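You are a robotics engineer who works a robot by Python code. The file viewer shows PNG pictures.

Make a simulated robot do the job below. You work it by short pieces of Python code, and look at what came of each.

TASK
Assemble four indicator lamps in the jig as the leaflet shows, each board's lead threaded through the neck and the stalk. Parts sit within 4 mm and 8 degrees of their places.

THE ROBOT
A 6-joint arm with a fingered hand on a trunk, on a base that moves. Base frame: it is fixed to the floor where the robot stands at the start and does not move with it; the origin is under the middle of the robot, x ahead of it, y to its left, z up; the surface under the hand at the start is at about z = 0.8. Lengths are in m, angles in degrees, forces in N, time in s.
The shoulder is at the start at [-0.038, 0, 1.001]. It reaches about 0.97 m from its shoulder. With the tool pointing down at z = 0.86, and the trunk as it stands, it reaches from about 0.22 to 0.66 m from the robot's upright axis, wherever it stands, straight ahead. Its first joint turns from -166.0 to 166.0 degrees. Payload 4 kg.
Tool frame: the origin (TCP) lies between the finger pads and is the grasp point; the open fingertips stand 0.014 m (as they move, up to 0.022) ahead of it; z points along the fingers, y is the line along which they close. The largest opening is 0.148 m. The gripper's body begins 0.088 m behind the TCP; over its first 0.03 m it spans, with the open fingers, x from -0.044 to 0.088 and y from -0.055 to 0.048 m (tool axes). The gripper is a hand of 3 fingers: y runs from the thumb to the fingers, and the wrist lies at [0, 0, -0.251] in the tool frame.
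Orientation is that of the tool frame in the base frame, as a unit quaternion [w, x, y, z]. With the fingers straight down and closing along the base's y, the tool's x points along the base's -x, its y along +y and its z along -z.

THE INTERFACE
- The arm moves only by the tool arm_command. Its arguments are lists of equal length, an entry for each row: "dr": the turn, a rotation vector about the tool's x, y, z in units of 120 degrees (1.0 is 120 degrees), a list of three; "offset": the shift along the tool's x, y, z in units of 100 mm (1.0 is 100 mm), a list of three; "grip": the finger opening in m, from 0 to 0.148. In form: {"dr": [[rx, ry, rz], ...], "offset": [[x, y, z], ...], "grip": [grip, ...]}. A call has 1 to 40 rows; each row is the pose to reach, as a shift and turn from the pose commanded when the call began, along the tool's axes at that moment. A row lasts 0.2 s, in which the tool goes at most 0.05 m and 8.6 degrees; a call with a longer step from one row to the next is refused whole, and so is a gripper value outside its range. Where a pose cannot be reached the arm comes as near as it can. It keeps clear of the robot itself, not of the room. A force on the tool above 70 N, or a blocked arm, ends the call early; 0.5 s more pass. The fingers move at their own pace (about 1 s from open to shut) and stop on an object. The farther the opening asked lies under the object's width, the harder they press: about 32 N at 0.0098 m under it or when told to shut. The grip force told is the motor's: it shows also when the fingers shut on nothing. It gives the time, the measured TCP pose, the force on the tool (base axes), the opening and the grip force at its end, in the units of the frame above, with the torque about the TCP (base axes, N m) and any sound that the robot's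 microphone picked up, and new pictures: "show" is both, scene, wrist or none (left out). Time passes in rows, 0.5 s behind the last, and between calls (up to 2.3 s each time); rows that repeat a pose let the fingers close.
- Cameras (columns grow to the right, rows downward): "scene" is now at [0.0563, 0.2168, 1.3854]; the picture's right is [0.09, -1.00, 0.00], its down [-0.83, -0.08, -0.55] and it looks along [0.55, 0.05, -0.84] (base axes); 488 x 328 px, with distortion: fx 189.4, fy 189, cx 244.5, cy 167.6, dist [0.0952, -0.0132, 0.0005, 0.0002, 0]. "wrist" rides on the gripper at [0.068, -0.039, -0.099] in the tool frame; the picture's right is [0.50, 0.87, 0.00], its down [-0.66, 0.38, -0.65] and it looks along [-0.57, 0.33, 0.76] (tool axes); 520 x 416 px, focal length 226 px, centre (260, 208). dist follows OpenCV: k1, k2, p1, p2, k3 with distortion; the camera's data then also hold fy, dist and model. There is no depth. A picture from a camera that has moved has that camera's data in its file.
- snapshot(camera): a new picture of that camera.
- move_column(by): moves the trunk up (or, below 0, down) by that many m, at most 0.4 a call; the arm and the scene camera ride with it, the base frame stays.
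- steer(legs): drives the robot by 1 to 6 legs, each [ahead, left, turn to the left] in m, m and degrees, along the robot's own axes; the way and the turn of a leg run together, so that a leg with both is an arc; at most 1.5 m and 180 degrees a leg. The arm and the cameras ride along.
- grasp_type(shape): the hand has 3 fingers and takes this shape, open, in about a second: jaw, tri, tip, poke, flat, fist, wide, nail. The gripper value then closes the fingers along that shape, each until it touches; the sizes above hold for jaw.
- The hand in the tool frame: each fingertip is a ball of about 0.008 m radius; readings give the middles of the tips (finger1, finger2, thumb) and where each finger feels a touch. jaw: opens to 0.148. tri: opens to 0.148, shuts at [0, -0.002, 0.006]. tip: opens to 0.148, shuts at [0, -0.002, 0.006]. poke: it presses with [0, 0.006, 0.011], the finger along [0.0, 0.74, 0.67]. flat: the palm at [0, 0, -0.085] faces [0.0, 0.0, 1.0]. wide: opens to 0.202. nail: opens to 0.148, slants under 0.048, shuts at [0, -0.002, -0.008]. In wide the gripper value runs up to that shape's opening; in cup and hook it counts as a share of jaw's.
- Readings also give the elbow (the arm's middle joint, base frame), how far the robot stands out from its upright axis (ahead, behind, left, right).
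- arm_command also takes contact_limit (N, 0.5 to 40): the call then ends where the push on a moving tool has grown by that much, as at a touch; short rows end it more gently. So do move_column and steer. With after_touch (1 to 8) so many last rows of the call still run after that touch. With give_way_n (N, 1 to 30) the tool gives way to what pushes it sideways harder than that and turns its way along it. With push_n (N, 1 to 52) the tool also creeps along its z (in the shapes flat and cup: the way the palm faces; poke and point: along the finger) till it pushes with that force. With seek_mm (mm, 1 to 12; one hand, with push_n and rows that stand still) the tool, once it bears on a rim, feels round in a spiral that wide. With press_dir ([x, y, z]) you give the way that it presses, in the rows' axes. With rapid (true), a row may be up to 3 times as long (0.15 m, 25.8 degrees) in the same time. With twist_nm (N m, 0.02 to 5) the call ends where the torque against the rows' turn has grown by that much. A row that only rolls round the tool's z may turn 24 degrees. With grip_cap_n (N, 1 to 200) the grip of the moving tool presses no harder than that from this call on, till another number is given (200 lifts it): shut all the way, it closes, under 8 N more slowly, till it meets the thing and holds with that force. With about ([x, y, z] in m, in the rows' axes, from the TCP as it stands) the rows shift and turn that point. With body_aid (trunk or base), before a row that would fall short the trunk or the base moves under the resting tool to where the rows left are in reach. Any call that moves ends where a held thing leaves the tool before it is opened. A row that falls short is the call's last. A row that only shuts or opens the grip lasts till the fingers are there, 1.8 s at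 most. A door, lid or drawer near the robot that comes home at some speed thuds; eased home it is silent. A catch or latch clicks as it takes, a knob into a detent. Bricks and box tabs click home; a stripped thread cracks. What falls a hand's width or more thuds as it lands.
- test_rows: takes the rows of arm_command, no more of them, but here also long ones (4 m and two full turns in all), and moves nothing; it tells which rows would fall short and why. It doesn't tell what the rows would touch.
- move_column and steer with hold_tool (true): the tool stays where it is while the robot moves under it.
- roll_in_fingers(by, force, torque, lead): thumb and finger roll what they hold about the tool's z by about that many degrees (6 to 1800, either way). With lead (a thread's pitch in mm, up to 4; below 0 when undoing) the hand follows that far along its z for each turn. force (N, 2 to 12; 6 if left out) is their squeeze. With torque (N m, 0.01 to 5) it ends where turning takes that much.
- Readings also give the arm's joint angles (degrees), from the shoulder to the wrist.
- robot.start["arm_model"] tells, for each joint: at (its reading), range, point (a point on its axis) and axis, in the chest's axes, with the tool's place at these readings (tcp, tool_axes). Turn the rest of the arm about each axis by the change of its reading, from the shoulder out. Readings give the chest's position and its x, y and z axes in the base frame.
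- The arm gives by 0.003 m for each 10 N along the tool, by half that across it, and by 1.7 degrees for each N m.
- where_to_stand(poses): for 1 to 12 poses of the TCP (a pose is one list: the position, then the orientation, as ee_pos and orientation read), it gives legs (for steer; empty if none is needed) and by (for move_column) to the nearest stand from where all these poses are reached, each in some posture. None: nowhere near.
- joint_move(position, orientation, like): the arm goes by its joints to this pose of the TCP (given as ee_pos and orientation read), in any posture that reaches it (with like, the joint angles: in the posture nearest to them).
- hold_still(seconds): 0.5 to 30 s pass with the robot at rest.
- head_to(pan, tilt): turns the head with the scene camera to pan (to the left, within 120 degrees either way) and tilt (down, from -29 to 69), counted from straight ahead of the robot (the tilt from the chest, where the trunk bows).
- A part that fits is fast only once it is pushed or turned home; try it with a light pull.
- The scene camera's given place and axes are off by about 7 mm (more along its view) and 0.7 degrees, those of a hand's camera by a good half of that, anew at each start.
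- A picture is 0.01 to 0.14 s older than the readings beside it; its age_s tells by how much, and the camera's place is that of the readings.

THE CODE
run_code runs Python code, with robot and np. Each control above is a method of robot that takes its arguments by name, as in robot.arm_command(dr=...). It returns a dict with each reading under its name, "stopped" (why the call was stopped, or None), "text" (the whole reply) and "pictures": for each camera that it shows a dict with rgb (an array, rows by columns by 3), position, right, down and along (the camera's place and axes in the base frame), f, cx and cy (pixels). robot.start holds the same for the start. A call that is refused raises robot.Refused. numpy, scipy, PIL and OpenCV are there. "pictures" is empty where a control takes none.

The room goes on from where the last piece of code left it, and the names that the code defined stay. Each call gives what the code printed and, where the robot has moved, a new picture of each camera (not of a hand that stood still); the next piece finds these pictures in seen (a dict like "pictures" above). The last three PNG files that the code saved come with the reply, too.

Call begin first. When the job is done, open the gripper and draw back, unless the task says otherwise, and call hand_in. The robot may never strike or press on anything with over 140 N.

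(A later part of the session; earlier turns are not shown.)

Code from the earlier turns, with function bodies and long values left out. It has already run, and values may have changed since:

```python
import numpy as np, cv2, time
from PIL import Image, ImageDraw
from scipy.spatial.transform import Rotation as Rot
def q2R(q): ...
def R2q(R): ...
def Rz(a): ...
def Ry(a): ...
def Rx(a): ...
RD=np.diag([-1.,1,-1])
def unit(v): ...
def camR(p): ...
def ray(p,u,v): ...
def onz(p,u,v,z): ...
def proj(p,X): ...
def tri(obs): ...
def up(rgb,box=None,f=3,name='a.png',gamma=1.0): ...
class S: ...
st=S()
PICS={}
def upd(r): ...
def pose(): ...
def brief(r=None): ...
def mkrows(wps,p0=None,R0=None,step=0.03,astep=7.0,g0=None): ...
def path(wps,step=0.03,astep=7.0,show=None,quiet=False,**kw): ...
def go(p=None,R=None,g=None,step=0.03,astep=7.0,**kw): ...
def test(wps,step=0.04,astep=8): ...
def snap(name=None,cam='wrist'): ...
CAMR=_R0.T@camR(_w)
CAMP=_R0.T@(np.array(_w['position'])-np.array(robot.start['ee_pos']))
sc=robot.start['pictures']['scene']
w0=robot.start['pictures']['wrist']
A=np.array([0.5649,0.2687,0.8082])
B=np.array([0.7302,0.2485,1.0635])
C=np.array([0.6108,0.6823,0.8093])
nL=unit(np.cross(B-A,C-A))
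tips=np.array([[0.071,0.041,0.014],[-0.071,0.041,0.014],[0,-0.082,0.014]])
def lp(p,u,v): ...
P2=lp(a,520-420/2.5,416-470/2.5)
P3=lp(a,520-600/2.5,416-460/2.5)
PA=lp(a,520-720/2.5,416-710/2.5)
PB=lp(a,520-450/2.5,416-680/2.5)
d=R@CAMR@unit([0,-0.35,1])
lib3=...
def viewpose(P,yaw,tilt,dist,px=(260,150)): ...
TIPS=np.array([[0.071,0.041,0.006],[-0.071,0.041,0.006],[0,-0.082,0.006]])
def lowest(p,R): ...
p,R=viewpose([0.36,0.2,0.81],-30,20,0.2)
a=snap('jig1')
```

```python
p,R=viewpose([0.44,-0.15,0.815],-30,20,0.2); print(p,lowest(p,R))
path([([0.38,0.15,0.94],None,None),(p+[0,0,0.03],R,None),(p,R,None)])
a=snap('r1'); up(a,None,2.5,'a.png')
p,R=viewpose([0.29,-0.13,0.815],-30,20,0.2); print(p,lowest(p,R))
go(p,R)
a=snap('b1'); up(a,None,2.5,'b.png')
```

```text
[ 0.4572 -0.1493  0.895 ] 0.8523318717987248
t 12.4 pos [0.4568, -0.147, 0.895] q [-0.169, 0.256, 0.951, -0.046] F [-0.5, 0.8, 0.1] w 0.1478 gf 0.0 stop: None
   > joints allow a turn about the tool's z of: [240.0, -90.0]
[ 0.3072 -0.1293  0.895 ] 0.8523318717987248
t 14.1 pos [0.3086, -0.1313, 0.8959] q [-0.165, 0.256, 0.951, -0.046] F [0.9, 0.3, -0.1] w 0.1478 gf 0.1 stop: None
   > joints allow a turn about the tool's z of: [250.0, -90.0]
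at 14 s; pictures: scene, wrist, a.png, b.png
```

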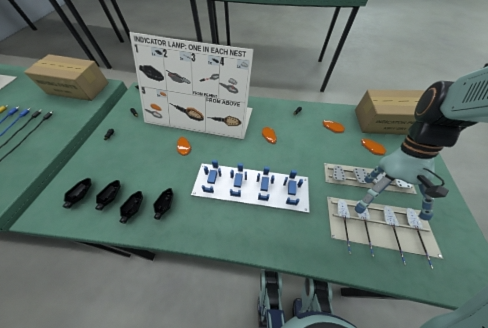

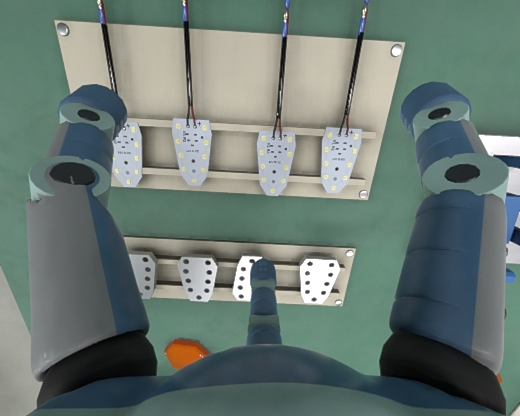

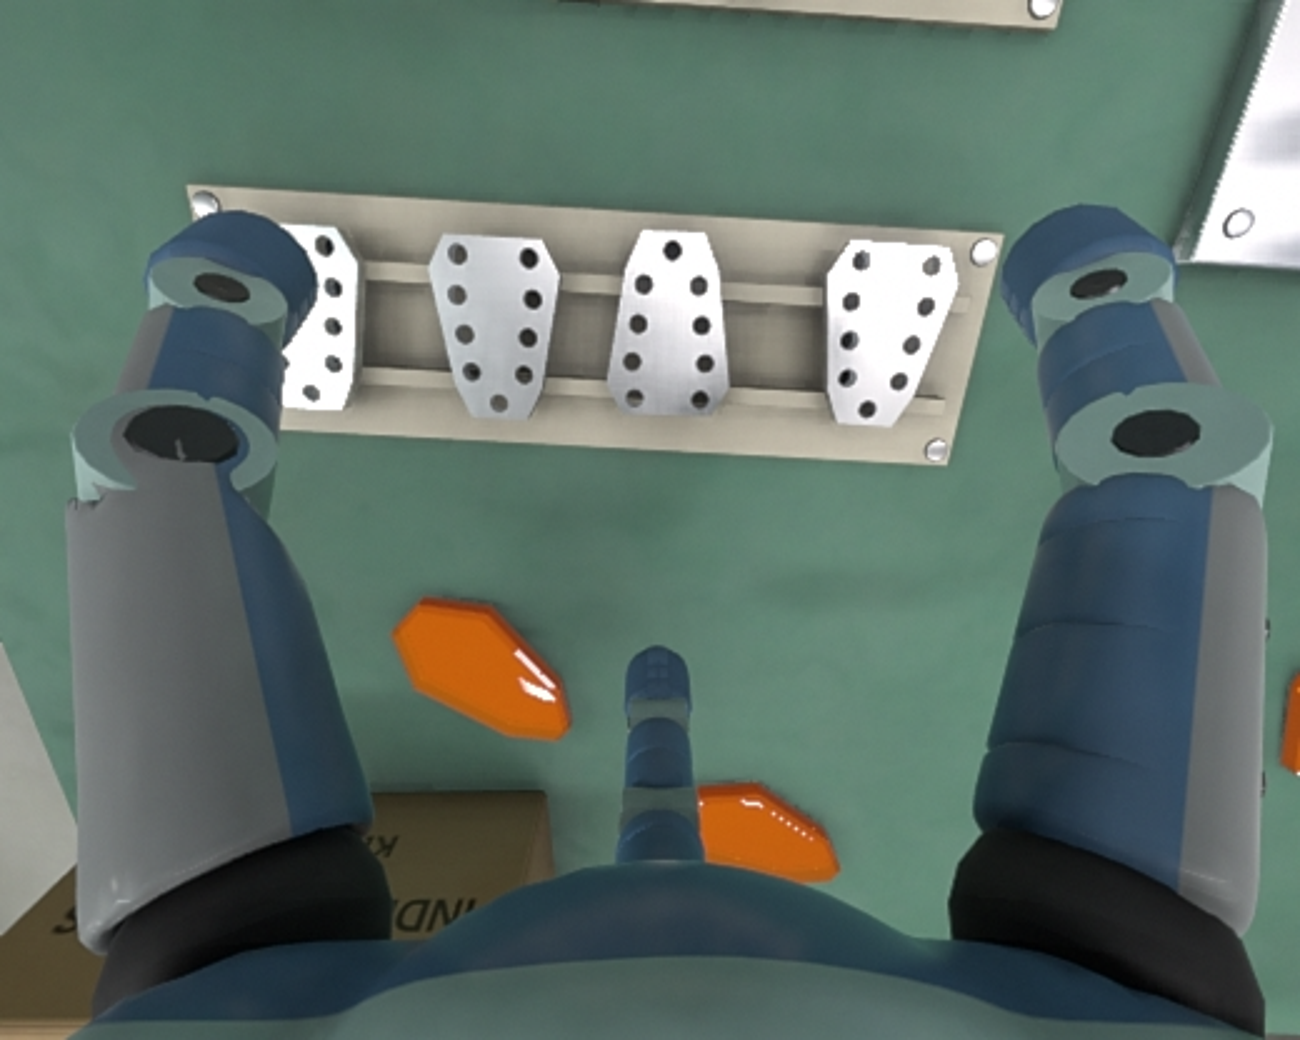

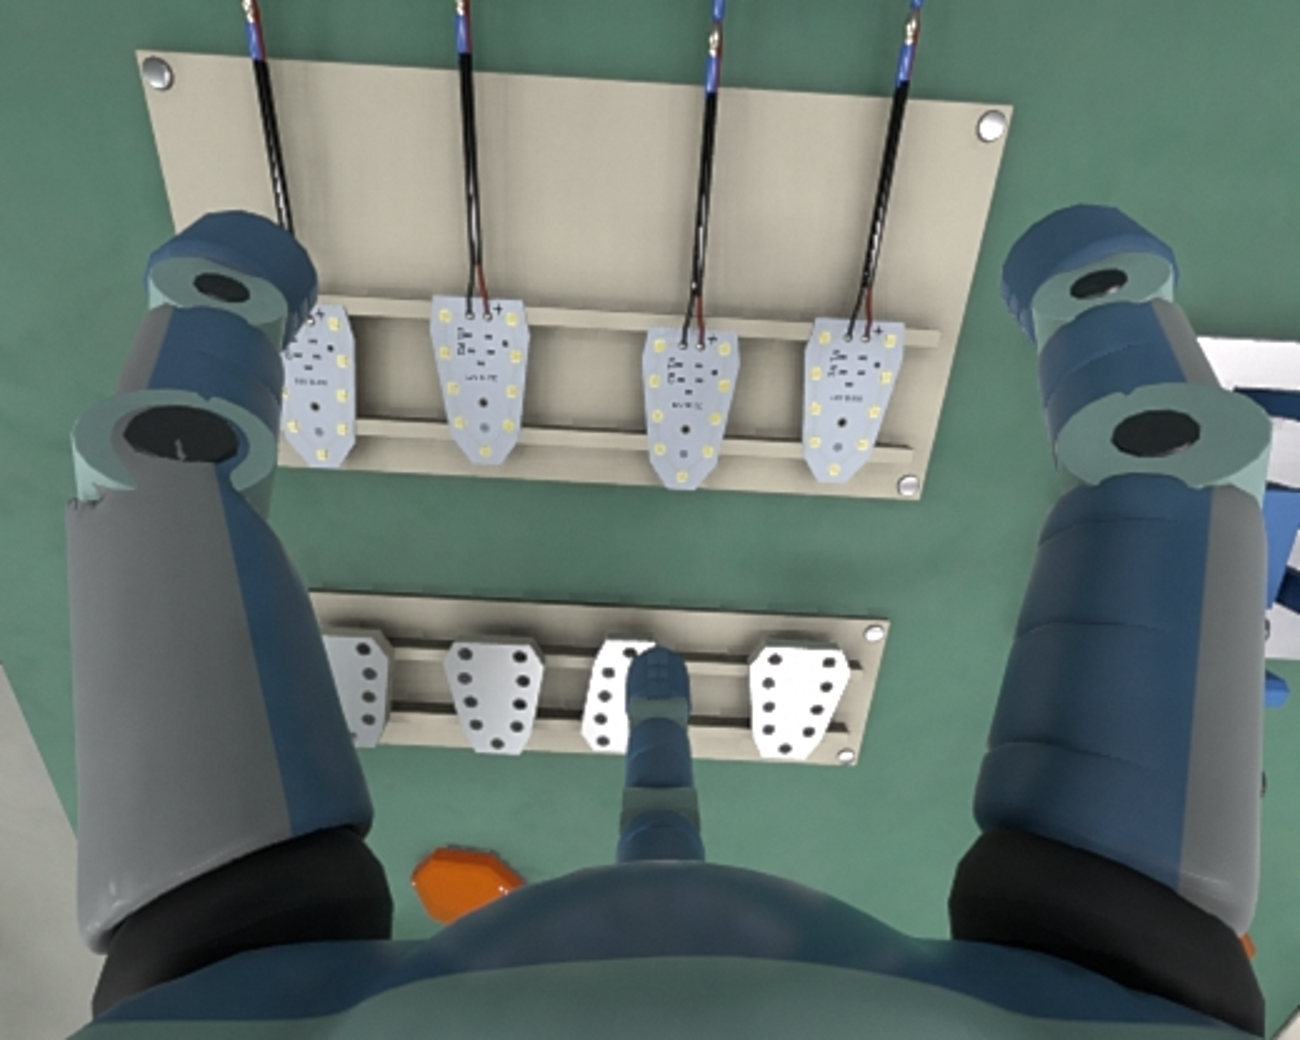

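```python
brief(upd(robot.hold_still(seconds=1.0)))
def look(name,P,yaw,tilt,dist,px=(260,150),minz=0.845):
    p,R=viewpose(P,yaw,tilt,dist,px)
    assert lowest(p,R)>minz,(lowest(p,R))
    t=test([(p,R,None)])
    if not t.startswith('every'): print(name,t); return None
    path([(p,R,None),(p,R,None,2)],quiet=True)
    print(name,np.array(st.r['ee_pos'])-p)
    return snap(name)
P=[0.41,-0.17,0.815]
cal=[('c1',-30,25,0.22,(260,110)),('c2',15,15,0.22,(260,130)),('c3',60,20,0.22,(260,130)),('c4',105,10,0.22,(260,150)),('c5',150,15,0.22,(260,130)),('c6',60,0,0.27,(260,150)),('c7',-30,0,0.22,(260,170)),('c8',-75,20,0.22,(260,130)),('c9',-110,10,0.24,(260,140))]
for n,y,t,d,px in cal: look(n,P,y,t,d,px)
ims=[PICS[c[0]]['rgb'] for c in cal if c[0] in PICS]
while len(ims)<9: ims.append(ims[0]*0)
Image.fromarray(np.vstack([np.hstack(ims[i*3:i*3+3]) for i in range(3)])).save('a.png')
```

```text
t 15.1 pos [0.3067, -0.1323, 0.8964] q [-0.166, 0.251, 0.952, -0.047] F [-0.5, 0.1, 0.1] w 0.1478 gf 0.0 stop: None
   > mean force: [0.22, -0.06, 0.04]
c1 [ 0.0002  0.0011 -0.0025]
c2 [-0.0005 -0.0009  0.001 ]
c3 [ 0.0012  0.0006 -0.0004]
c4 would fall short: row 4, 5, 6 (row 4: joint 6 at its end (1 is at the shoulder); short by 0.008 m and 9.0 degrees; another posture of the arm reaches the last pose; with body_aid the robot looks for a place from which the rows are in reach)
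fingertips at the last pose, as now bent (base frame): [[0.39, -0.252, 0.917], [0.355, -0.116, 0.896], [0.491, -0.152, 0.917]]
c5 would fall short: row 5, 6, 7, 8, 9, 10, 11, 12 (row 5: joint 6 at its end (1 is at the shoulder); short by 0.006 m and 10.0 degrees; another posture of the arm reaches the last pose; with body_aid the robot looks for a place from which the rows are in reach)
fingertips at the last pose, as now bent (base frame): [[0.427, -0.242, 0.923], [0.308, -0.171, 0.891], [0.427, -0.1, 0.923]]
c6 would fall short: row 3 (row 3: joint 6 at its end (1 is at the shoulder); short by 0.021 m and 5.0 degrees; no clear posture reaches the last pose from here; it does with the base 0.1 m ahead and 0.0 to the left; it does with the tool turned by [-14.0, -4.0, 0.0] degrees about the base axes; with body_aid the robot looks for a place from which the rows are in reach)
fingertips at the last pose, as now bent (base frame): [[0.338, -0.254, 0.952], [0.409, -0.131, 0.953], [0.48, -0.254, 0.952]]
c7 [-0.0013  0.0002 -0.0006]
c8 [ 0.0013  0.0009 -0.0004]
c9 [ 0.0004 -0.0019  0.001 ]
at 28 s; pictures: scene, wrist, a.png
```

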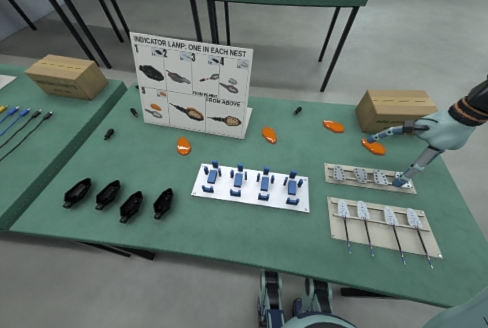

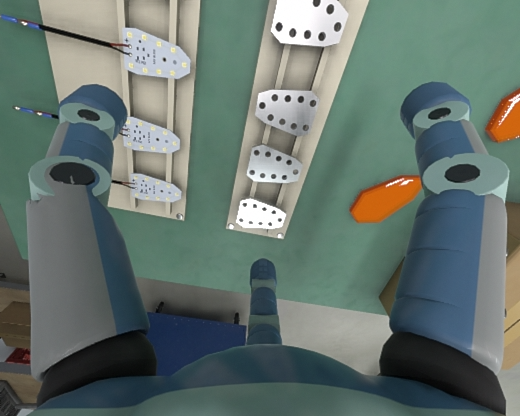

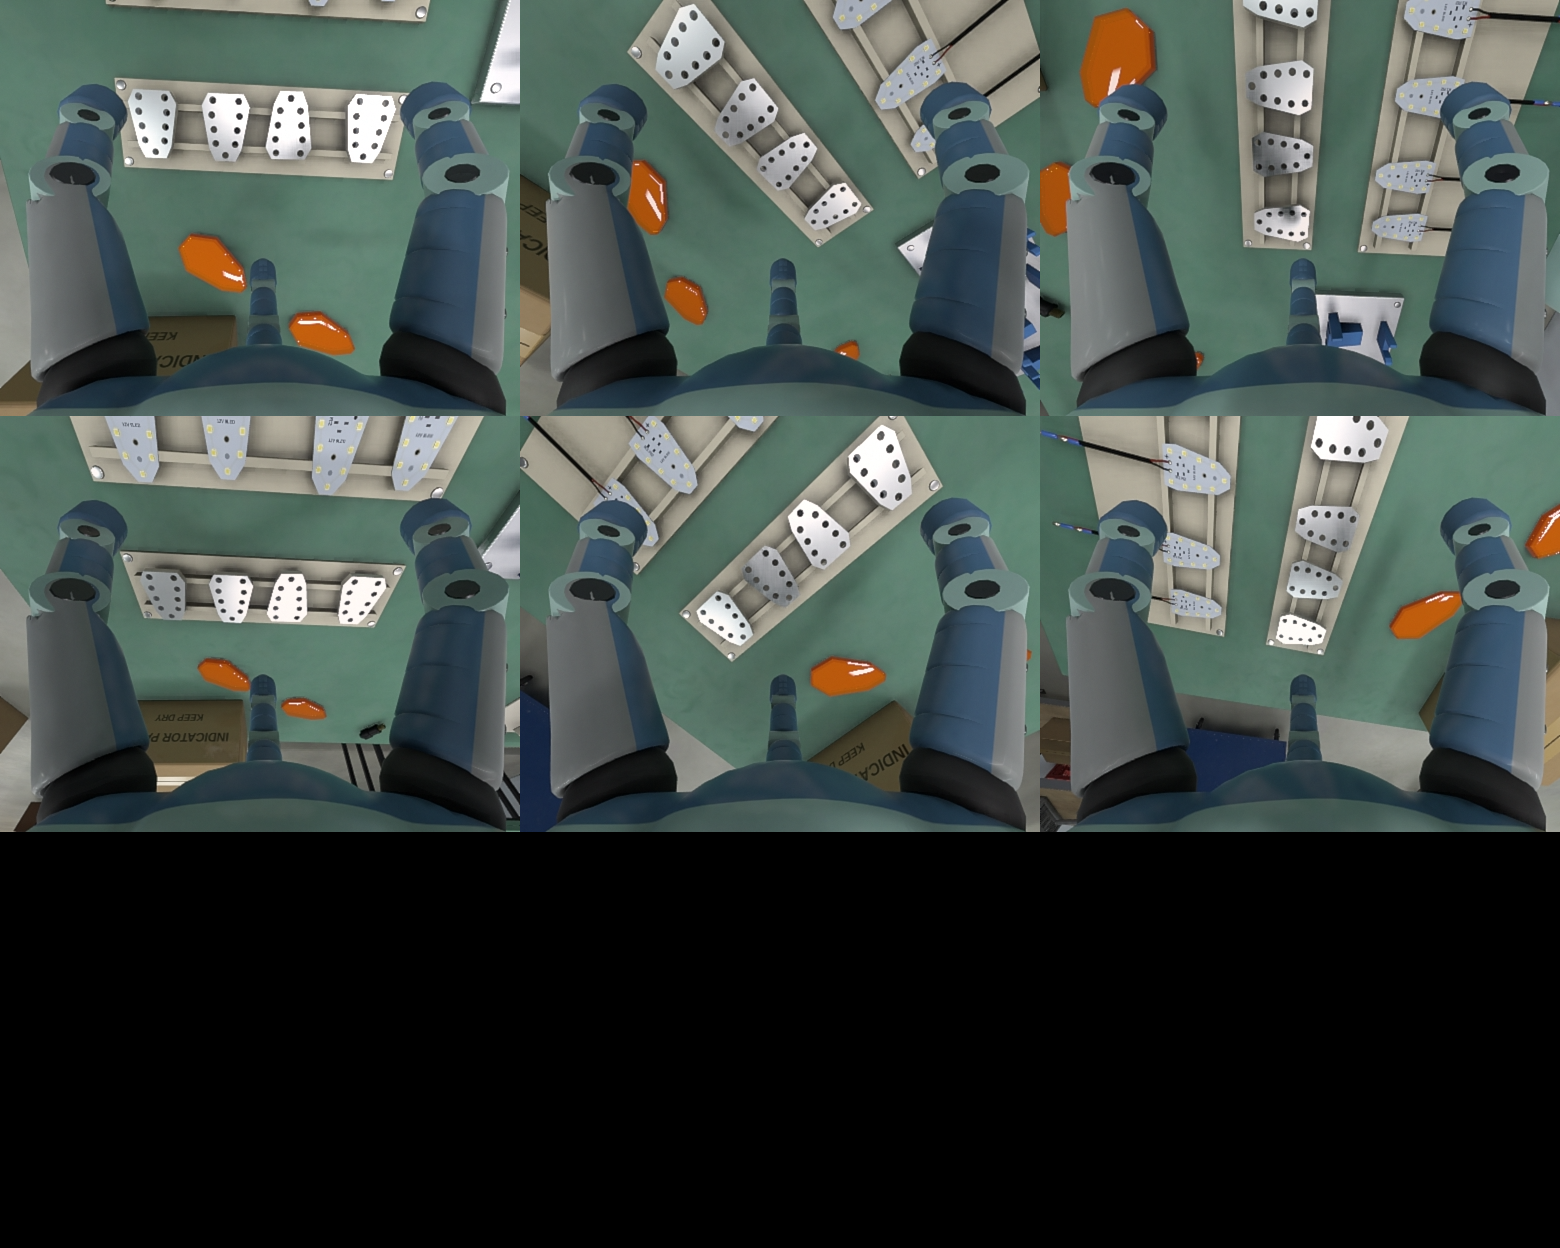

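```python
from scipy.optimize import least_squares
from scipy import ndimage as ndi
def blobs(p):
    g=cv2.cvtColor(p['rgb'],cv2.COLOR_RGB2GRAY).astype(np.float32)
    bg=cv2.morphologyEx(g,cv2.MORPH_CLOSE,cv2.getStructuringElement(cv2.MORPH_ELLIPSE,(13,13)))
    d=(bg-g)/(bg+10)
    lab,n=ndi.label(d>0.25); out=[]
    for i,sl in enumerate(ndi.find_objects(lab)):
        m=lab==i+1; A=m.sum()
        h,w=sl[0].stop-sl[0].start,sl[1].stop-sl[1].start
        if 6<=A<=110 and max(h,w)<=13 and max(h,w)<2.3*min(h,w) and A>0.55*h*w:
            m2=ndi.binary_dilation(m); wt=np.clip(d,0,0.4)*m2
            cy,cx=ndi.center_of_mass(wt); out.append((cx,cy))
    return np.array(out)
names=['c1','c2','c3','c7','c8','c9','r1','b1']
BL={n:blobs(PICS[n]) for n in names}
for n in names:
    p=PICS[n]; print(n,len(BL[n]), p['tR'].T@(p['position']-p['tp']), Rot.from_matrix(CAMR.T@p['tR'].T@camR(p)).as_rotvec(degrees=True))
b=BL['c1']; b=b[(b[:,1]>85)&(b[:,1]<165)&(b[:,0]>128)&(b[:,0]<398)]; print(len(b))
ims=[]
for z in (0.815,0.82,0.825,0.83):
    X=np.array([onz(PICS['c1'],u,v,z) for u,v in b])
    print(z,[round(float(np.median(np.linalg.norm(proj(PICS[n],X)[:,None]-BL[n][None],axis=2).min(1))),1) for n in names])
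X=np.array([onz(PICS['c1'],u,v,0.82) for u,v in b])
for n in names[:6]:
    im=PICS[n]['rgb'].copy()
    for u,v in BL[n]: cv2.circle(im,(int(round(u)),int(round(v))),1,(255,0,0),-1)
    for u,v in proj(PICS[n],X): cv2.circle(im,(int(round(u)),int(round(v))),1,(0,0,255),-1)
    ims.append(im[:280])
Image.fromarray(np.vstack([np.hstack(ims[i*3:i*3+3]) for i in range(2)])).save('a.png')
```

```text
c1 52 [ 0.0688 -0.0375 -0.0978] [ 0.1112 -0.1825  0.0468]
c2 62 [ 0.0684 -0.0384 -0.0987] [ 0.1946 -0.1423  0.0502]
c3 54 [ 0.0691 -0.0384 -0.0986] [0.1934 0.0399 0.1259]
c7 76 [ 0.0693 -0.0387 -0.0975] [ 0.1305 -0.0489 -0.1281]
c8 55 [ 0.0671 -0.039  -0.0994] [ 0.1853 -0.0438 -0.0254]
c9 68 [ 0.0675 -0.0405 -0.0979] [ 0.2361 -0.0699  0.201 ]
r1 47 [ 0.0672 -0.0395 -0.0961] [ 0.0216 -0.0102 -0.0992]
b1 62 [ 0.0696 -0.0394 -0.0968] [ 0.1439 -0.1125  0.0268]
43
0.815 [0.0, 5.3, 10.7, 1.0, 4.4, 5.7, 1.8, 1.2]
0.82 [0.0, 6.0, 10.7, 4.1, 3.7, 5.4, 1.6, 2.6]
0.825 [0.0, 7.1, 10.9, 4.6, 3.2, 5.6, 1.9, 5.8]
0.83 [0.0, 7.7, 11.2, 3.3, 2.7, 6.2, 2.5, 7.3]
at 28 s; pictures: a.png
```

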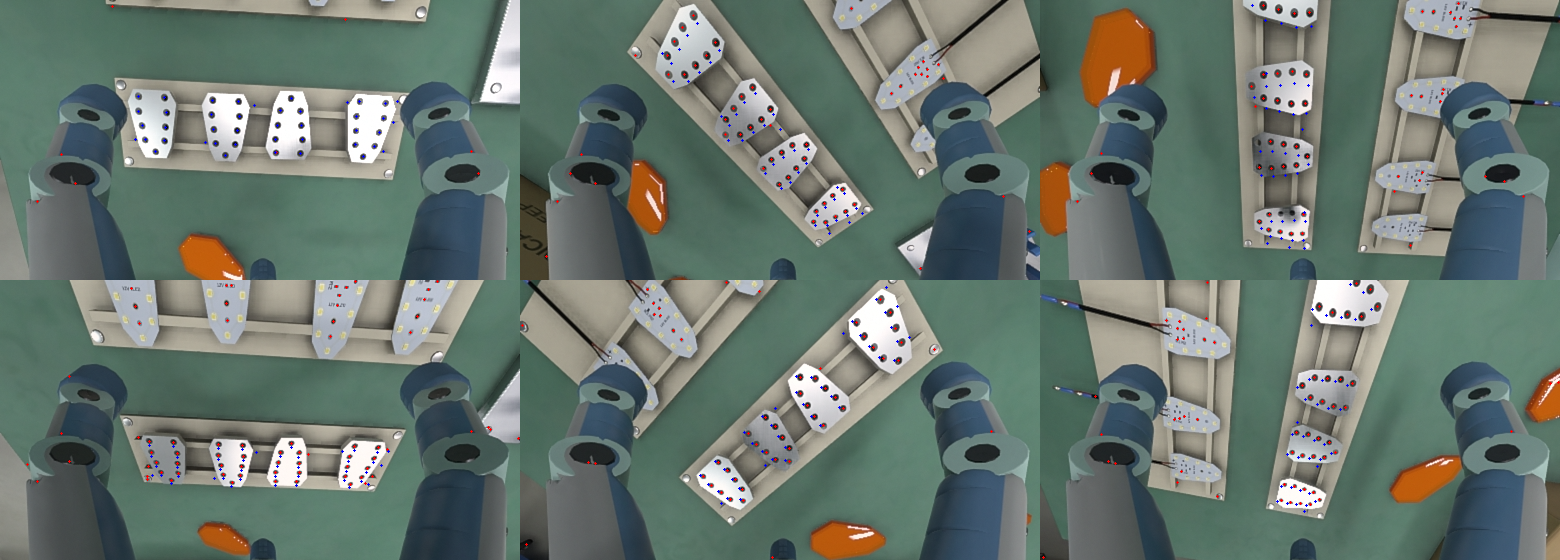

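```python
b=BL['c1']; b=b[(b[:,1]>85)&(b[:,1]<165)&(b[:,0]>128)&(b[:,0]<398)]
g=PICS['c1']['rgb']
X=np.array([onz(PICS['c1'],u,v,0.817) for u,v in b])
# keep those consistent w/ r1 and c7 and on reflector
keep=[i for i,(u,v) in enumerate(b) if any(lo<u<hi for lo,hi in((132,174),(206,245),(270,308),(352,390)))]
X=X[keep]; print(len(X))
obs=[]
for n in names:
    pr=proj(PICS[n],X); best=None
    for du in np.arange(-18,18.1,0.5):
        for dv in np.arange(-18,18.1,0.5):
            D=np.linalg.norm((pr+[du,dv])[:,None]-BL[n][None],axis=2).min(1)
            sc_=np.exp(-(D/2.5)**2).sum()
            if best is None or sc_>best[0]: best=(sc_,du,dv)
    q=pr+best[1:]
    for it in range(4):
        D=np.linalg.norm(q[:,None]-BL[n][None],axis=2); j=D.argmin(1); ok=D.min(1)<3
        H,_=cv2.findHomography(pr[ok],BL[n][j[ok]],cv2.RANSAC,1.5); q=cv2.perspectiveTransform(pr[None],H)[0]
    ok=D.min(1)<1.5
    print(n,np.round(best,1),ok.sum())
    obs+=[(n,i,*BL[n][j[i]]) for i in np.where(ok)[0]]
def corr(p,x):
    q=dict(p); Rc=camR(p); R2=Rc@Rot.from_rotvec(x[3:6]).as_matrix()
    q['position']=np.array(p['position'])+Rc@x[:3]; q['right'],q['down'],q['along']=R2.T
    q['cx']=p['cx']-0.5; q['cy']=p['cy']-0.5
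    if len(x)>6: q['f']=p['f']*(1+x[6])
    return q
def res(x,nf):
    Xs=x[nf:].reshape(-1,3); out=[]
    for n in names:
        o=np.array([k[1:] for k in obs if k[0]==n]); out.append((proj(corr(PICS[n],x[:nf]),Xs[o[:,0].astype(int)])-o[:,1:]).ravel())
    return np.concatenate(out+[(Xs[:,2]-Xs[:,2].mean())*200])
for nf in (6,7):
    sol=least_squares(res,np.r_[np.zeros(nf),X.ravel()],args=(nf,),loss='soft_l1',f_scale=0.5,x_scale=0.001)
    x=sol.x; Xs=x[nf:].reshape(-1,3)
    print(nf,x[:3]*1000,np.degrees(x[3:6]),x[6:nf],'z',Xs[:,2].mean(),'rms',np.sqrt((sol.fun**2).mean()))
    for n in names:
        o=np.array([k[1:] for k in obs if k[0]==n]); e=proj(corr(PICS[n],x[:nf]),Xs[o[:,0].astype(int)])-o[:,1:]; print('  ',n,e.mean(0).round(2),e.std(0).round(2))
```

```text
38
c1 [38.  0.  0.] 38
c2 [26.5 -2.5 -4.5] 36
c3 [15.8 -2.5 -9. ] 28
c7 [35.5  0.5 -2. ] 36
c8 [34.9  4.   1. ] 36
c9 [29.8  5.  -1. ] 34
r1 [31.  -1.5 -0.5] 32
b1 [26.8 -0.5 -0.5] 27
6 [-0.4848  3.6366  4.4866] [ 0.208  -0.7011 -0.1261] [] z 0.8139232912330524 rms 0.503602216686468
   c1 [-0.56 -0.01] [0.28 0.09]
   c2 [-0.04 -0.08] [0.22 0.33]
   c3 [0.42 0.43] [0.2  0.43]
   c7 [-0.75  0.07] [0.13 0.12]
   c8 [-0.18 -0.27] [0.11 0.1 ]
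   c9 [ 1.36 -0.09] [0.14 0.26]
   r1 [0.51 0.08] [0.41 0.11]
   b1 [0.05 0.05] [0.12 0.11]
7 [-0.573   3.9896  7.1542] [ 0.3257 -0.685  -0.1229] [-0.012] z 0.813716290223072 rms 0.49979749848553384
   c1 [-0.55  0.03] [0.25 0.09]
   c2 [-0.07 -0.07] [0.24 0.26]
   c3 [0.41 0.44] [0.22 0.38]
   c7 [-0.74  0.06] [0.11 0.11]
   c8 [-0.15 -0.25] [0.12 0.09]
   c9 [ 1.35 -0.05] [0.13 0.3 ]
   r1 [ 0.53 -0.02] [0.46 0.13]
   b1 [0.08 0.05] [0.15 0.1 ]
at 28 s; pictures: none, as the robot has not moved
```

```python
sol=least_squares(res,np.r_[np.zeros(6),X.ravel()],args=(6,),loss='soft_l1',f_scale=0.5,x_scale=0.001)
XC=sol.x[:6].copy(); HOLES=sol.x[6:].reshape(-1,3)
look('n0',[0.41,-0.17,0.815],-30,25,0.22,(260,110))
def pnp_t(p):
    q=corr(p,XC); B=blobs(p); pr=proj(q,HOLES); D=np.linalg.norm(pr[:,None]-B[None],axis=2); j=D.argmin(1); ok=D.min(1)<3
    return np.mean([onz(q,*B[j[i]],HOLES[i,2])-HOLES[i] for i in np.where(ok)[0]],0), B[j[ok]].mean(0), ok.sum()
p0,R0=pose(); cum=np.zeros(3)
for d in ([0,0,0],[0,0,0],[2,0,0],[-2,0,0],[0,2,0],[0,-2,0],[0,0,2],[0,0,-2],[10,10,0],[-10,-10,0],[0.5,0,0],[0.5,0,0],[0.5,0,0]):
    d=np.array(d)*1e-3; cum+=d
    r=upd(robot.arm_command(dr=[[0,0,0]]*2,offset=[(R0.T@d/0.1).tolist()]*2,grip=[0.148]*2)); a=snap()
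    e,m,k=pnp_t(a)
    print('cmd',(cum*1e3).round(1),'ee',((a['tp']-p0)*1e3).round(1),'cam',((a['position']-PICS['n0']['position'])*1e3).round(1),'rot',Rot.from_matrix(camR(a)@camR(PICS['n0']).T).as_rotvec(degrees=True).round(2),'err',(e[:2]*1e3).round(2),m.round(2),k)
```

```text
n0 [-0.002  -0.0005  0.0005]
cmd [0. 0. 0.] ee [0.1 0.1 0. ] cam [-0.1  0.2  0. ] rot [-0.04 -0.03 -0.1 ] err [-1.61 -1.19] [257.63 126.74] 37
cmd [0. 0. 0.] ee [0.1 0.1 0. ] cam [-0.1  0.3  0. ] rot [-0.04 -0.04 -0.12] err [-1.59 -1.11] [257.62 126.75] 37
cmd [2. 0. 0.] ee [ 3.1  2.  -2.1] cam [ 2.2  0.1 -1.4] rot [-0.01 -0.09 -0.18] err [-1.02 -1.42] [260.68 125.01] 38
cmd [0. 0. 0.] ee [ 1.2  1.1 -1.2] cam [ 1.3  1.9 -1.1] rot [ 0.03 -0.05 -0.21] err [-1.15  0.69] [260.8 126.1] 38
cmd [0. 2. 0.] ee [ 1.2  3.6 -0.3] cam [ 0.9  3.7 -1.3] rot [-0.05 -0.02 -0.2 ] err [-1.31 -0.25] [261.45 126.21] 37
cmd [0. 0. 0.] ee [ 1.2  1.7 -0.5] cam [ 1.7  2.  -0.4] rot [-0.03 -0.1  -0.19] err [-0.51  0.03] [260.23 125.26] 36
cmd [0. 0. 2.] ee [1.9 2.4 0.7] cam [1.3 0.3 1.4] rot [ 0.05 -0.06 -0.13] err [-0.35 -1.22] [257.09 126.53] 37
cmd [0. 0. 0.] ee [ 1.   1.9 -0.2] cam [ 1.3  1.5 -0.5] rot [ 0.02 -0.02 -0.22] err [-0.61 -0.16] [260.33 125.96] 36
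cmd [10. 10.  0.] ee [12.1 11.4 -0.4] cam [11.1 11.1  0.4] rot [ 0.09 -0.05 -0.14] err [-1.01 -0.18] [245.92 114.12] 37
cmd [0. 0. 0.] ee [ 0.5  0.1 -2.8] cam [1.3 1.  0.2] rot [ 0.02 -0.14 -0.14] err [-0.52 -0.15] [264.26 126.28] 37
cmd [0.5 0.  0. ] ee [ 0.4  0.2 -2.8] cam [1.2 1.2 0.2] rot [-0.   -0.12 -0.13] err [-0.65 -0.2 ] [264.11 126.32] 37
cmd [1. 0. 0.] ee [ 2.3  0.7 -1.3] cam [ 2.5  0.9 -0.5] rot [ 0.01 -0.   -0.17] err [-0.74 -0.53] [257.31 124.8 ] 37
cmd [1.5 0.  0. ] ee [ 2.3  0.6 -1.3] cam [ 2.4  0.9 -0.5] rot [ 0.01 -0.02 -0.17] err [-0.74 -0.52] [264.03 125.17] 37
at 38 s; pictures: scene, wrist
```

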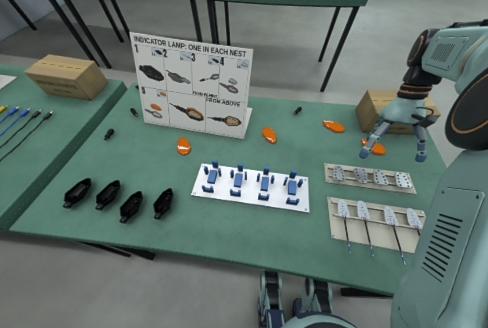

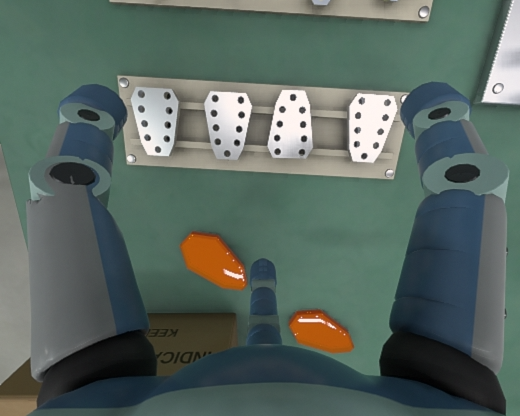

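```python
lib4=r'''
st.p,st.R=np.array(st.r['ee_pos'],float),q2R(st.r['orientation']); st.vp=1.0; st.vr=1.0
MG_P=np.array([0.0682,-0.0390,-0.0985])
_a=np.radians(40.9)
MG_R=CAMR@Rot.from_rotvec(np.radians([0.15,-0.07,0.02])).as_matrix()
st.mount=[]
st.lastee=None; st.lastcam=None
def pose(): return st.p.copy(),st.R.copy()
def kupd(p,R,sp,sr):
    k=st.vp/(st.vp+sp**2); st.p=st.p+k*(p-st.p); st.vp*=(1-k)
    k=st.vr/(st.vr+sr**2); st.R=Rot.from_rotvec(k*Rot.from_matrix(R@st.R.T).as_rotvec()).as_matrix()@st.R; st.vr*=(1-k)
def meas(r,free=True):
    st.r=r; e=np.array(r['ee_pos'],float)
    if not free: return
    if np.linalg.norm(e-st.p)>0.0045: st.vp=max(st.vp,9.0)
    if np.degrees(Rot.from_matrix(q2R(r['orientation'])@st.R.T).magnitude())>1.2: st.vr=max(st.vr,1.0)
    if st.lastee is None or np.linalg.norm(e-st.lastee)>0.0005: kupd(e,q2R(r['orientation']),0.8,0.25)
    st.lastee=e
def upd(r):
    meas(r); return r
def lost(): st.vp=25.; st.vr=1.; st.lastee=None; st.lastcam=None
def snap(name=None,cam='wrist',free=True):
    r=robot.snapshot(camera=cam); p=dict(r['pictures'][cam]); p['cam']=cam
    if cam=='wrist':
        Rt=camR(p)@MG_R.T; Rt=Rot.from_matrix(Rt).as_matrix(); pt=np.array(p['position'])-Rt@MG_P
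        p['raw']=(np.array(p['position']),camR(p),np.array(st.r['ee_pos']),q2R(st.r['orientation']))
        if st.lastcam is None or np.linalg.norm(pt-st.lastcam)>0.0005:
            st.mount.append(p['raw'])
            if free: kupd(pt,Rt,0.8,0.06)
        st.lastcam=pt
        p['tp'],p['tR']=pose()
        if not free: p['tp']=(pt+np.array(st.r['ee_pos']))/2; p['tR']=Rt
        setcam(p)
    p['tips']=st.r.get('fingertips'); p['t']=st.r.get('time')
    if name: PICS[name]=p
    return p
def setcam(p,tp=None,tR=None):
    if tp is not None: p['tp']=tp
    if tR is not None: p['tR']=tR
    p['position']=p['tp']+p['tR']@HE_P; p['right'],p['down'],p['along']=(p['tR']@HE_R).T
    p['cx']=259.5;p['cy']=207.5;p['f']=HE_F
    return p
def path(wps,step=0.03,astep=7.0,quiet=False,free=True,**kw):
    rows=mkrows(wps,step=step,astep=astep); p0,R0=pose()
    r=robot.arm_command(**rows,**kw); st.grip=rows['grip'][-1]
    d=np.array(rows['offset'][-1])*0.1; a=np.array(rows['dr'][-1])*120
    st.p=p0+R0@d; st.R=R0@Rot.from_rotvec(a,degrees=True).as_matrix()
    st.vp+=0.03+(np.linalg.norm(d)*4)**2+(np.linalg.norm(a)*0.01)**2; st.vr+=0.002+(np.linalg.norm(a)*0.003)**2+(np.linalg.norm(d)*0.5)**2
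    if r['stopped'] or 'out of reach' in r['text'] or any(k in kw for k in('push_n','give_way_n','body_aid')):
        st.vp=25.; st.vr+=0.02; st.lastee=None; st.lastcam=None; free=True
    meas(r,free); st.F=np.array(r['contact_force'])
    if not quiet or r['stopped'] or 'out of reach' in r['text']: brief(r)
    return r
def brief(r=None):
    r=r or st.r
    print('t',r.get('time'),'est',st.p.round(4),'ee',r['ee_pos'],'F',r['contact_force'],'w',r['width'],'gf',r['gripper_force'],'stop:',r['stopped'])
    known=('time','ee_pos','orientation','contact_force','torque','width','gripper_force','shape','fingertips','joint angles','elbow','trunk travel','robot x','stands out','chest ','head pan','joints allow')
    for l in r['text'].split('\n'):
        if l and not l.startswith(known): print('   >',l)
def settle(n=2,amp=0.002):
    """small moves that refresh the noisy readings, ending at the same command"""
    for i in range(n):
        p,R=pose(); path([(p+[0,0,amp],None,None)],quiet=True); snap()
        p,R=pose(); path([(p-[0,0,amp],None,None)],quiet=True); snap()
def look(name,P,yaw,tilt,dist,px=(260,150),minz=0.845,n=1):
    p,R=viewpose(P,yaw,tilt,dist,px)
    assert lowest(p,R)>minz,(lowest(p,R))
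    t=test([(p,R,None)])
    if not t.startswith('every'): print(name,t); return None
    path([(p,R,None),(p,R,None,1)],quiet=True); snap(); settle(n)
    return snap(name)
def sheet(ims,cols,name='a.png',f=1):
    ims=[np.array(i['rgb'] if isinstance(i,dict) else i) for i in ims]
    h=max(i.shape[0] for i in ims); w=max(i.shape[1] for i in ims)
    ims=[np.pad(i,((0,h-i.shape[0]),(0,w-i.shape[1]),(0,0))) for i in ims]
    while len(ims)%cols: ims.append(ims[0]*0)
    up(np.vstack([np.hstack(ims[i:i+cols]) for i in range(0,len(ims),cols)]),None,f,name)
'''
open('lib4.py','w').write(lib4); exec(lib4)
HE_P=MG_P+MG_R@XC[:3]; HE_R=MG_R@Rot.from_rotvec(XC[3:6]).as_matrix(); HE_F=225.8
t0=time.time()
P=[0.41,-0.17,0.815]
cal=[('d1',-30,25,0.2,(260,110)),('d2',15,15,0.2,(260,130)),('d3',60,22,0.2,(260,130)),('d4',45,0,0.2,(260,170)),('d5',-30,0,0.19,(260,170)),('d6',-75,20,0.2,(260,130)),('d7',-120,20,0.2,(260,130)),('d8',-100,0,0.2,(260,160)),('d9',-30,35,0.26,(260,130))]
for n,y,t,d,px in cal: look(n,P,y,t,d,px,n=2)
print(time.time()-t0)
sheet([PICS[c[0]] for c in cal if c[0] in PICS],3)
M=np.array([np.r_[m[3].T@(m[0]-m[2]),Rot.from_matrix(MG_R.T@m[3].T@m[1]).as_rotvec(degrees=True)] for m in st.mount]); print(len(M),M.mean(0),M.std(0))
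```

```text
Traceback (most recent call last):
  File "code13", line 85, in <module>
    for n,y,t,d,px in cal: look(n,P,y,t,d,px,n=2)
                           ~~~~^^^^^^^^^^^^^^^^^^
AssertionError: 0.8424902557022939
at 38 s; pictures: none, as the robot has not moved
```

```python
t0=time.time()
cal=[('d1',-30,25,0.205,(260,110)),('d2',15,15,0.2,(260,130)),('d3',60,22,0.2,(260,130)),('d4',45,0,0.2,(260,170)),('d5',-30,0,0.2,(260,170)),('d6',-75,20,0.2,(260,130)),('d7',-120,20,0.2,(260,130)),('d8',-100,0,0.2,(260,160)),('d9',-30,35,0.26,(260,130))]
for n,y,t,d,px in cal: look(n,P,y,t,d,px,n=2,minz=0.835)
print(time.time()-t0)
sheet([PICS[c[0]] for c in cal if c[0] in PICS],3)
M=np.array([np.r_[m[3].T@(m[0]-m[2]),Rot.from_matrix(MG_R.T@m[3].T@m[1]).as_rotvec(degrees=True)] for m in st.mount]); print(len(M),M.mean(0),M.std(0))
```

```text
39.27491545677185
45 [ 0.0686 -0.0394 -0.0984 -0.0115 -0.0068 -0.0537] [0.0011 0.0009 0.0009 0.0796 0.0716 0.0633]
at 73 s; pictures: scene, wrist, a.png
```

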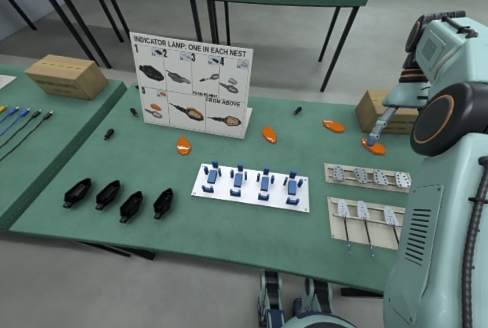

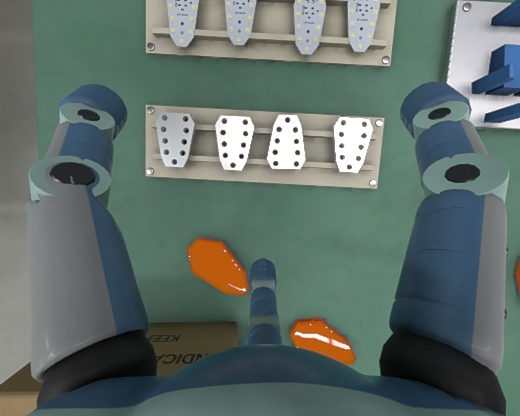

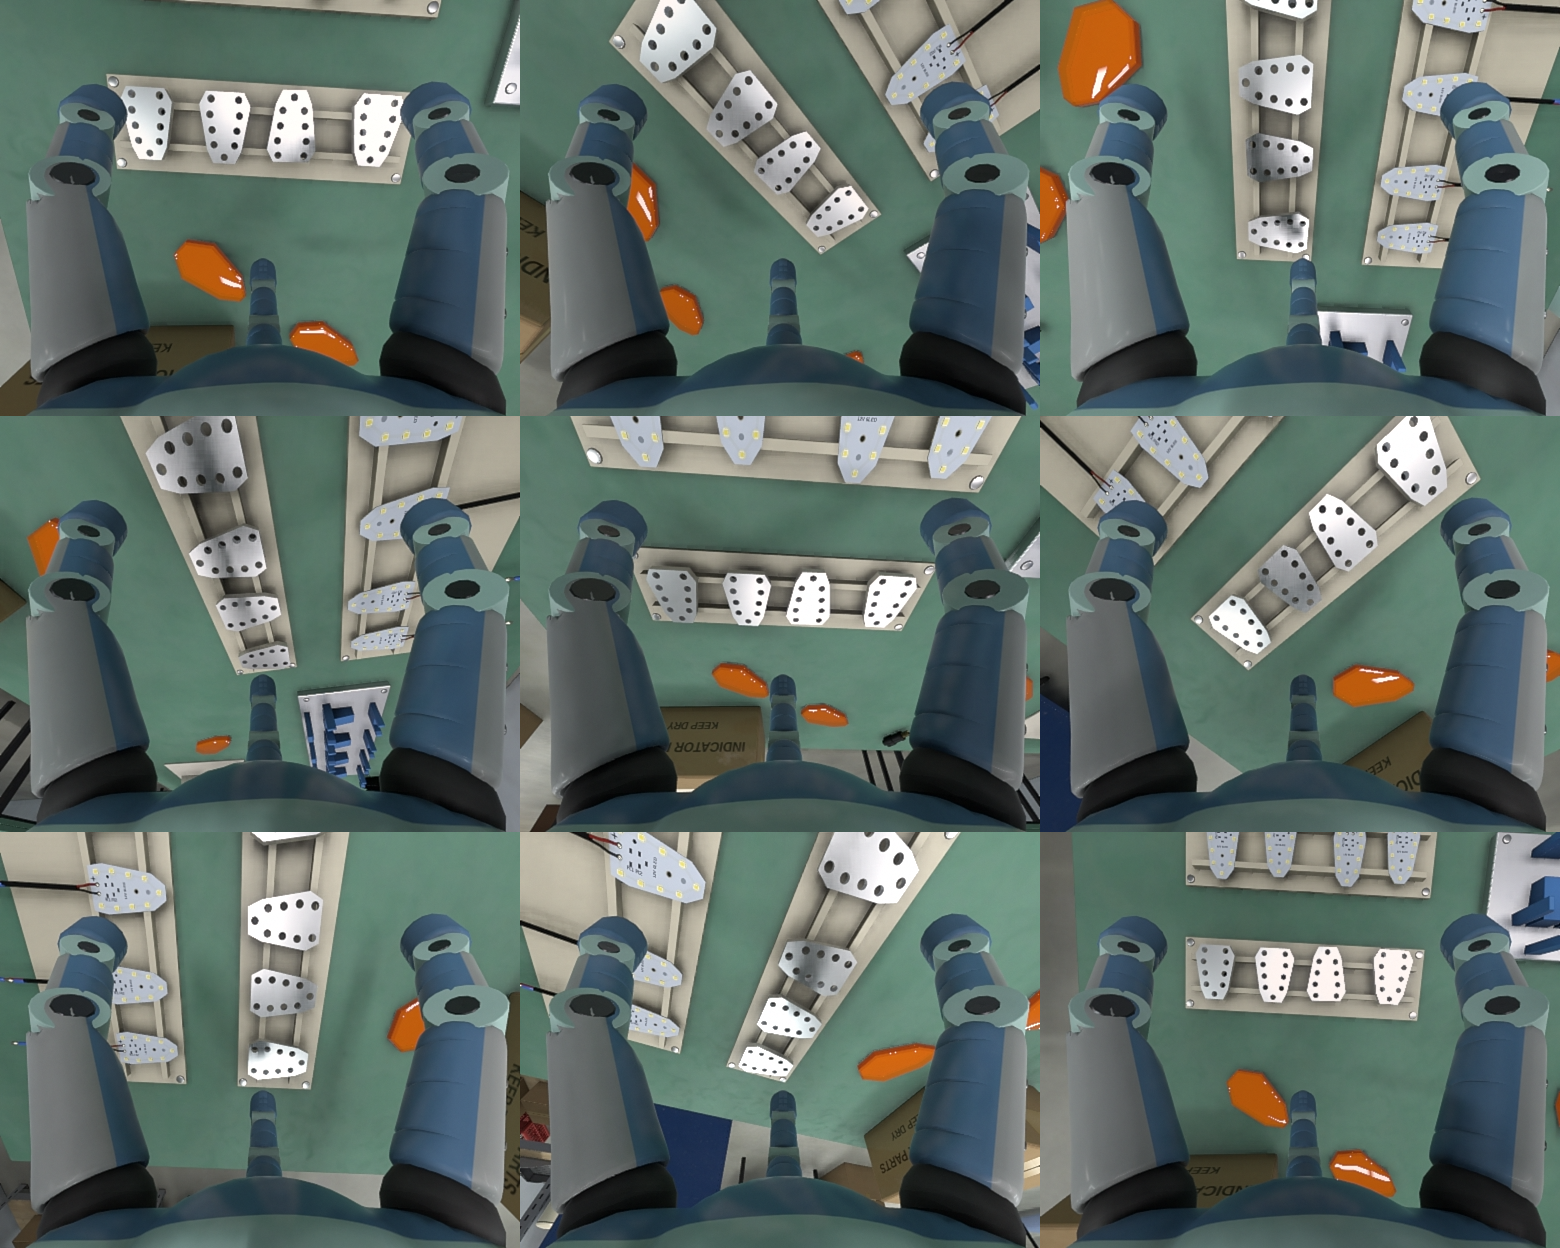

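```python
names=[c[0] for c in cal]; BL.update({n:blobs(PICS[n]) for n in names})
obs=[]
cnt=np.zeros(len(HOLES))
for n in names:
    pr=proj(PICS[n],HOLES); D=np.linalg.norm(pr[:,None]-BL[n][None],axis=2); j=D.argmin(1); ok=D.min(1)<2.5
    obs+=[(n,i,*BL[n][j[i]]) for i in np.where(ok)[0]]; cnt+=ok
obs=[o for o in obs if cnt[o[1]]>=5]; print(cnt)
def camx(p,x):
    q=dict(p); q['position']=p['tp']+p['tR']@(HE_P+x[:3]); q['right'],q['down'],q['along']=(p['tR']@HE_R@Rot.from_rotvec(x[3:6]).as_matrix()).T
    if len(x)>6: q['f']=HE_F*(1+x[6])
    return q
def res(x,nf):
    Xs=x[nf:].reshape(-1,3); out=[]
    for n in names:
        o=np.array([k[1:] for k in obs if k[0]==n]); out.append((proj(camx(PICS[n],x[:nf]),Xs[o[:,0].astype(int)])-o[:,1:]).ravel())
    return np.concatenate(out+[(Xs[:,2]-Xs[:,2].mean())*500,(Xs-HOLES).ravel()*1])
for nf in (7,6):
    sol=least_squares(res,np.r_[np.zeros(nf),HOLES.ravel()],args=(nf,),loss='soft_l1',f_scale=0.5,x_scale=0.001)
    x=sol.x; Xs=x[nf:].reshape(-1,3)
    print(nf,x[:3]*1000,np.degrees(x[3:6]),x[6:nf],'z',Xs[:,2].mean(),'rms',np.sqrt((sol.fun**2).mean()))
    for n in names:
        o=np.array([k[1:] for k in obs if k[0]==n]); e=proj(camx(PICS[n],x[:nf]),Xs[o[:,0].astype(int)])-o[:,1:]; print('  ',n,len(o),e.mean(0).round(2),e.std(0).round(2))
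```

```text
[6. 8. 9. 8. 8. 8. 7. 9. 7. 9. 8. 8. 8. 7. 7. 7. 8. 9. 7. 8. 8. 8. 7. 7. 9. 9. 7. 0. 8. 8. 8. 8. 7. 2. 8. 9. 8. 8.]
7 [ 0.4733 -1.9506  1.1983] [-0.4143  0.6548  0.0527] [0.0085] z 0.8157332932307954 rms 0.20305127968496334
   d1 36 [ 0.29 -0.1 ] [0.13 0.05]
   d2 35 [0.15 0.12] [0.11 0.07]
   d3 27 [-0.43 -0.29] [0.14 0.27]
   d4 17 [ 0.07 -0.25] [0.09 0.04]
   d5 36 [ 0.27 -0.06] [0.08 0.09]
   d6 36 [-0.1  0.1] [0.05 0.07]
   d7 27 [-0.18  0.06] [0.08 0.12]
   d8 33 [-0.03  0.12] [0.13 0.28]
   d9 36 [-0.2   0.08] [0.15 0.1 ]
6 [-0.0142 -1.7401  0.2085] [-0.3296  0.6628  0.0638] [] z 0.8164933463667633 rms 0.2097380174855452
   d1 36 [ 0.29 -0.06] [0.11 0.05]
   d2 35 [0.14 0.15] [0.11 0.08]
   d3 27 [-0.37 -0.36] [0.14 0.31]
   d4 17 [ 0.1  -0.25] [0.08 0.05]
   d5 36 [ 0.27 -0.06] [0.08 0.09]
   d6 36 [-0.11  0.08] [0.06 0.09]
   d7 27 [-0.19  0.05] [0.07 0.13]
   d8 33 [-0.04  0.15] [0.14 0.28]
   d9 36 [-0.22  0.1 ] [0.18 0.1 ]
at 73 s; pictures: none, as the robot has not moved
```

```python
HE_P=HE_P+x[:3]; HE_R=HE_R@Rot.from_rotvec(x[3:6]).as_matrix(); HOLES=Xs[cnt>=5]
print(HE_P,HE_R)
for n in names: setcam(PICS[n])
go([0.38,-0.15,1.0],Rz(-30)@RD)
r=robot.head_to(pan=30,tilt=69); up(r['pictures']['scene'],None,2.5,'a.png'); PICS['s_floor']=r['pictures']['scene']
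r=robot.head_to(pan=85,tilt=55); up(r['pictures']['scene'],None,2.5,'b.png'); PICS['s_left']=r['pictures']['scene']
r=robot.head_to(pan=-70,tilt=55); up(r['pictures']['scene'],None,2.5,'c.png'); PICS['s_right']=r['pictures']['scene']
r=robot.head_to(pan=10,tilt=55)
print(r['text'])
```

```text
[ 0.063  -0.0383 -0.0973] [[ 0.4998 -0.654  -0.5678]
 [ 0.866   0.378   0.3271]
 [ 0.0007 -0.6553  0.7554]]
t 74.6 est [ 0.3798 -0.1503  1.0003] ee [0.3796, -0.1507, 1.0008] F [0.2, -0.7, -0.3] w 0.1478 gf 0.2 stop: None
time: 82.2
ee_pos: [0.3791, -0.1504, 1.0009]
orientation: [0.0, 0.257, 0.966, -0.001]
contact_force: [0.2, 0.0, 0.3]
torque: [0.01, 0.0, 0.04]
width: 0.1478
gripper_force: 0.1
shape: jaw
fingertips: [[0.0707, 0.041, 0.0061], [-0.071, 0.041, 0.0059], [0.0001, -0.0824, 0.0056]]
joint angles: [22.6, 1.2, 0.0, 102.8, 4.5, 65.6, -84.2]
elbow: [0.0762, -0.018, 1.358]
trunk travel left (down, up): [-0.15, 0.167]
robot x, y, heading: [0.0011, 0.0023, -0.1]
stands out: [0.47, 0.316, 0.338, 0.26]
chest position: [-0.0667, -0.0012, 1.0063]
chest axes: [[0.9806, 0.0, -0.1959], [0.0, 1.0, 0.0], [0.1959, 0.0, 0.9806]]
head pan, tilt: [10.0, 55.1]
at 82 s; pictures: scene, wrist, a.png, b.png, c.png
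```

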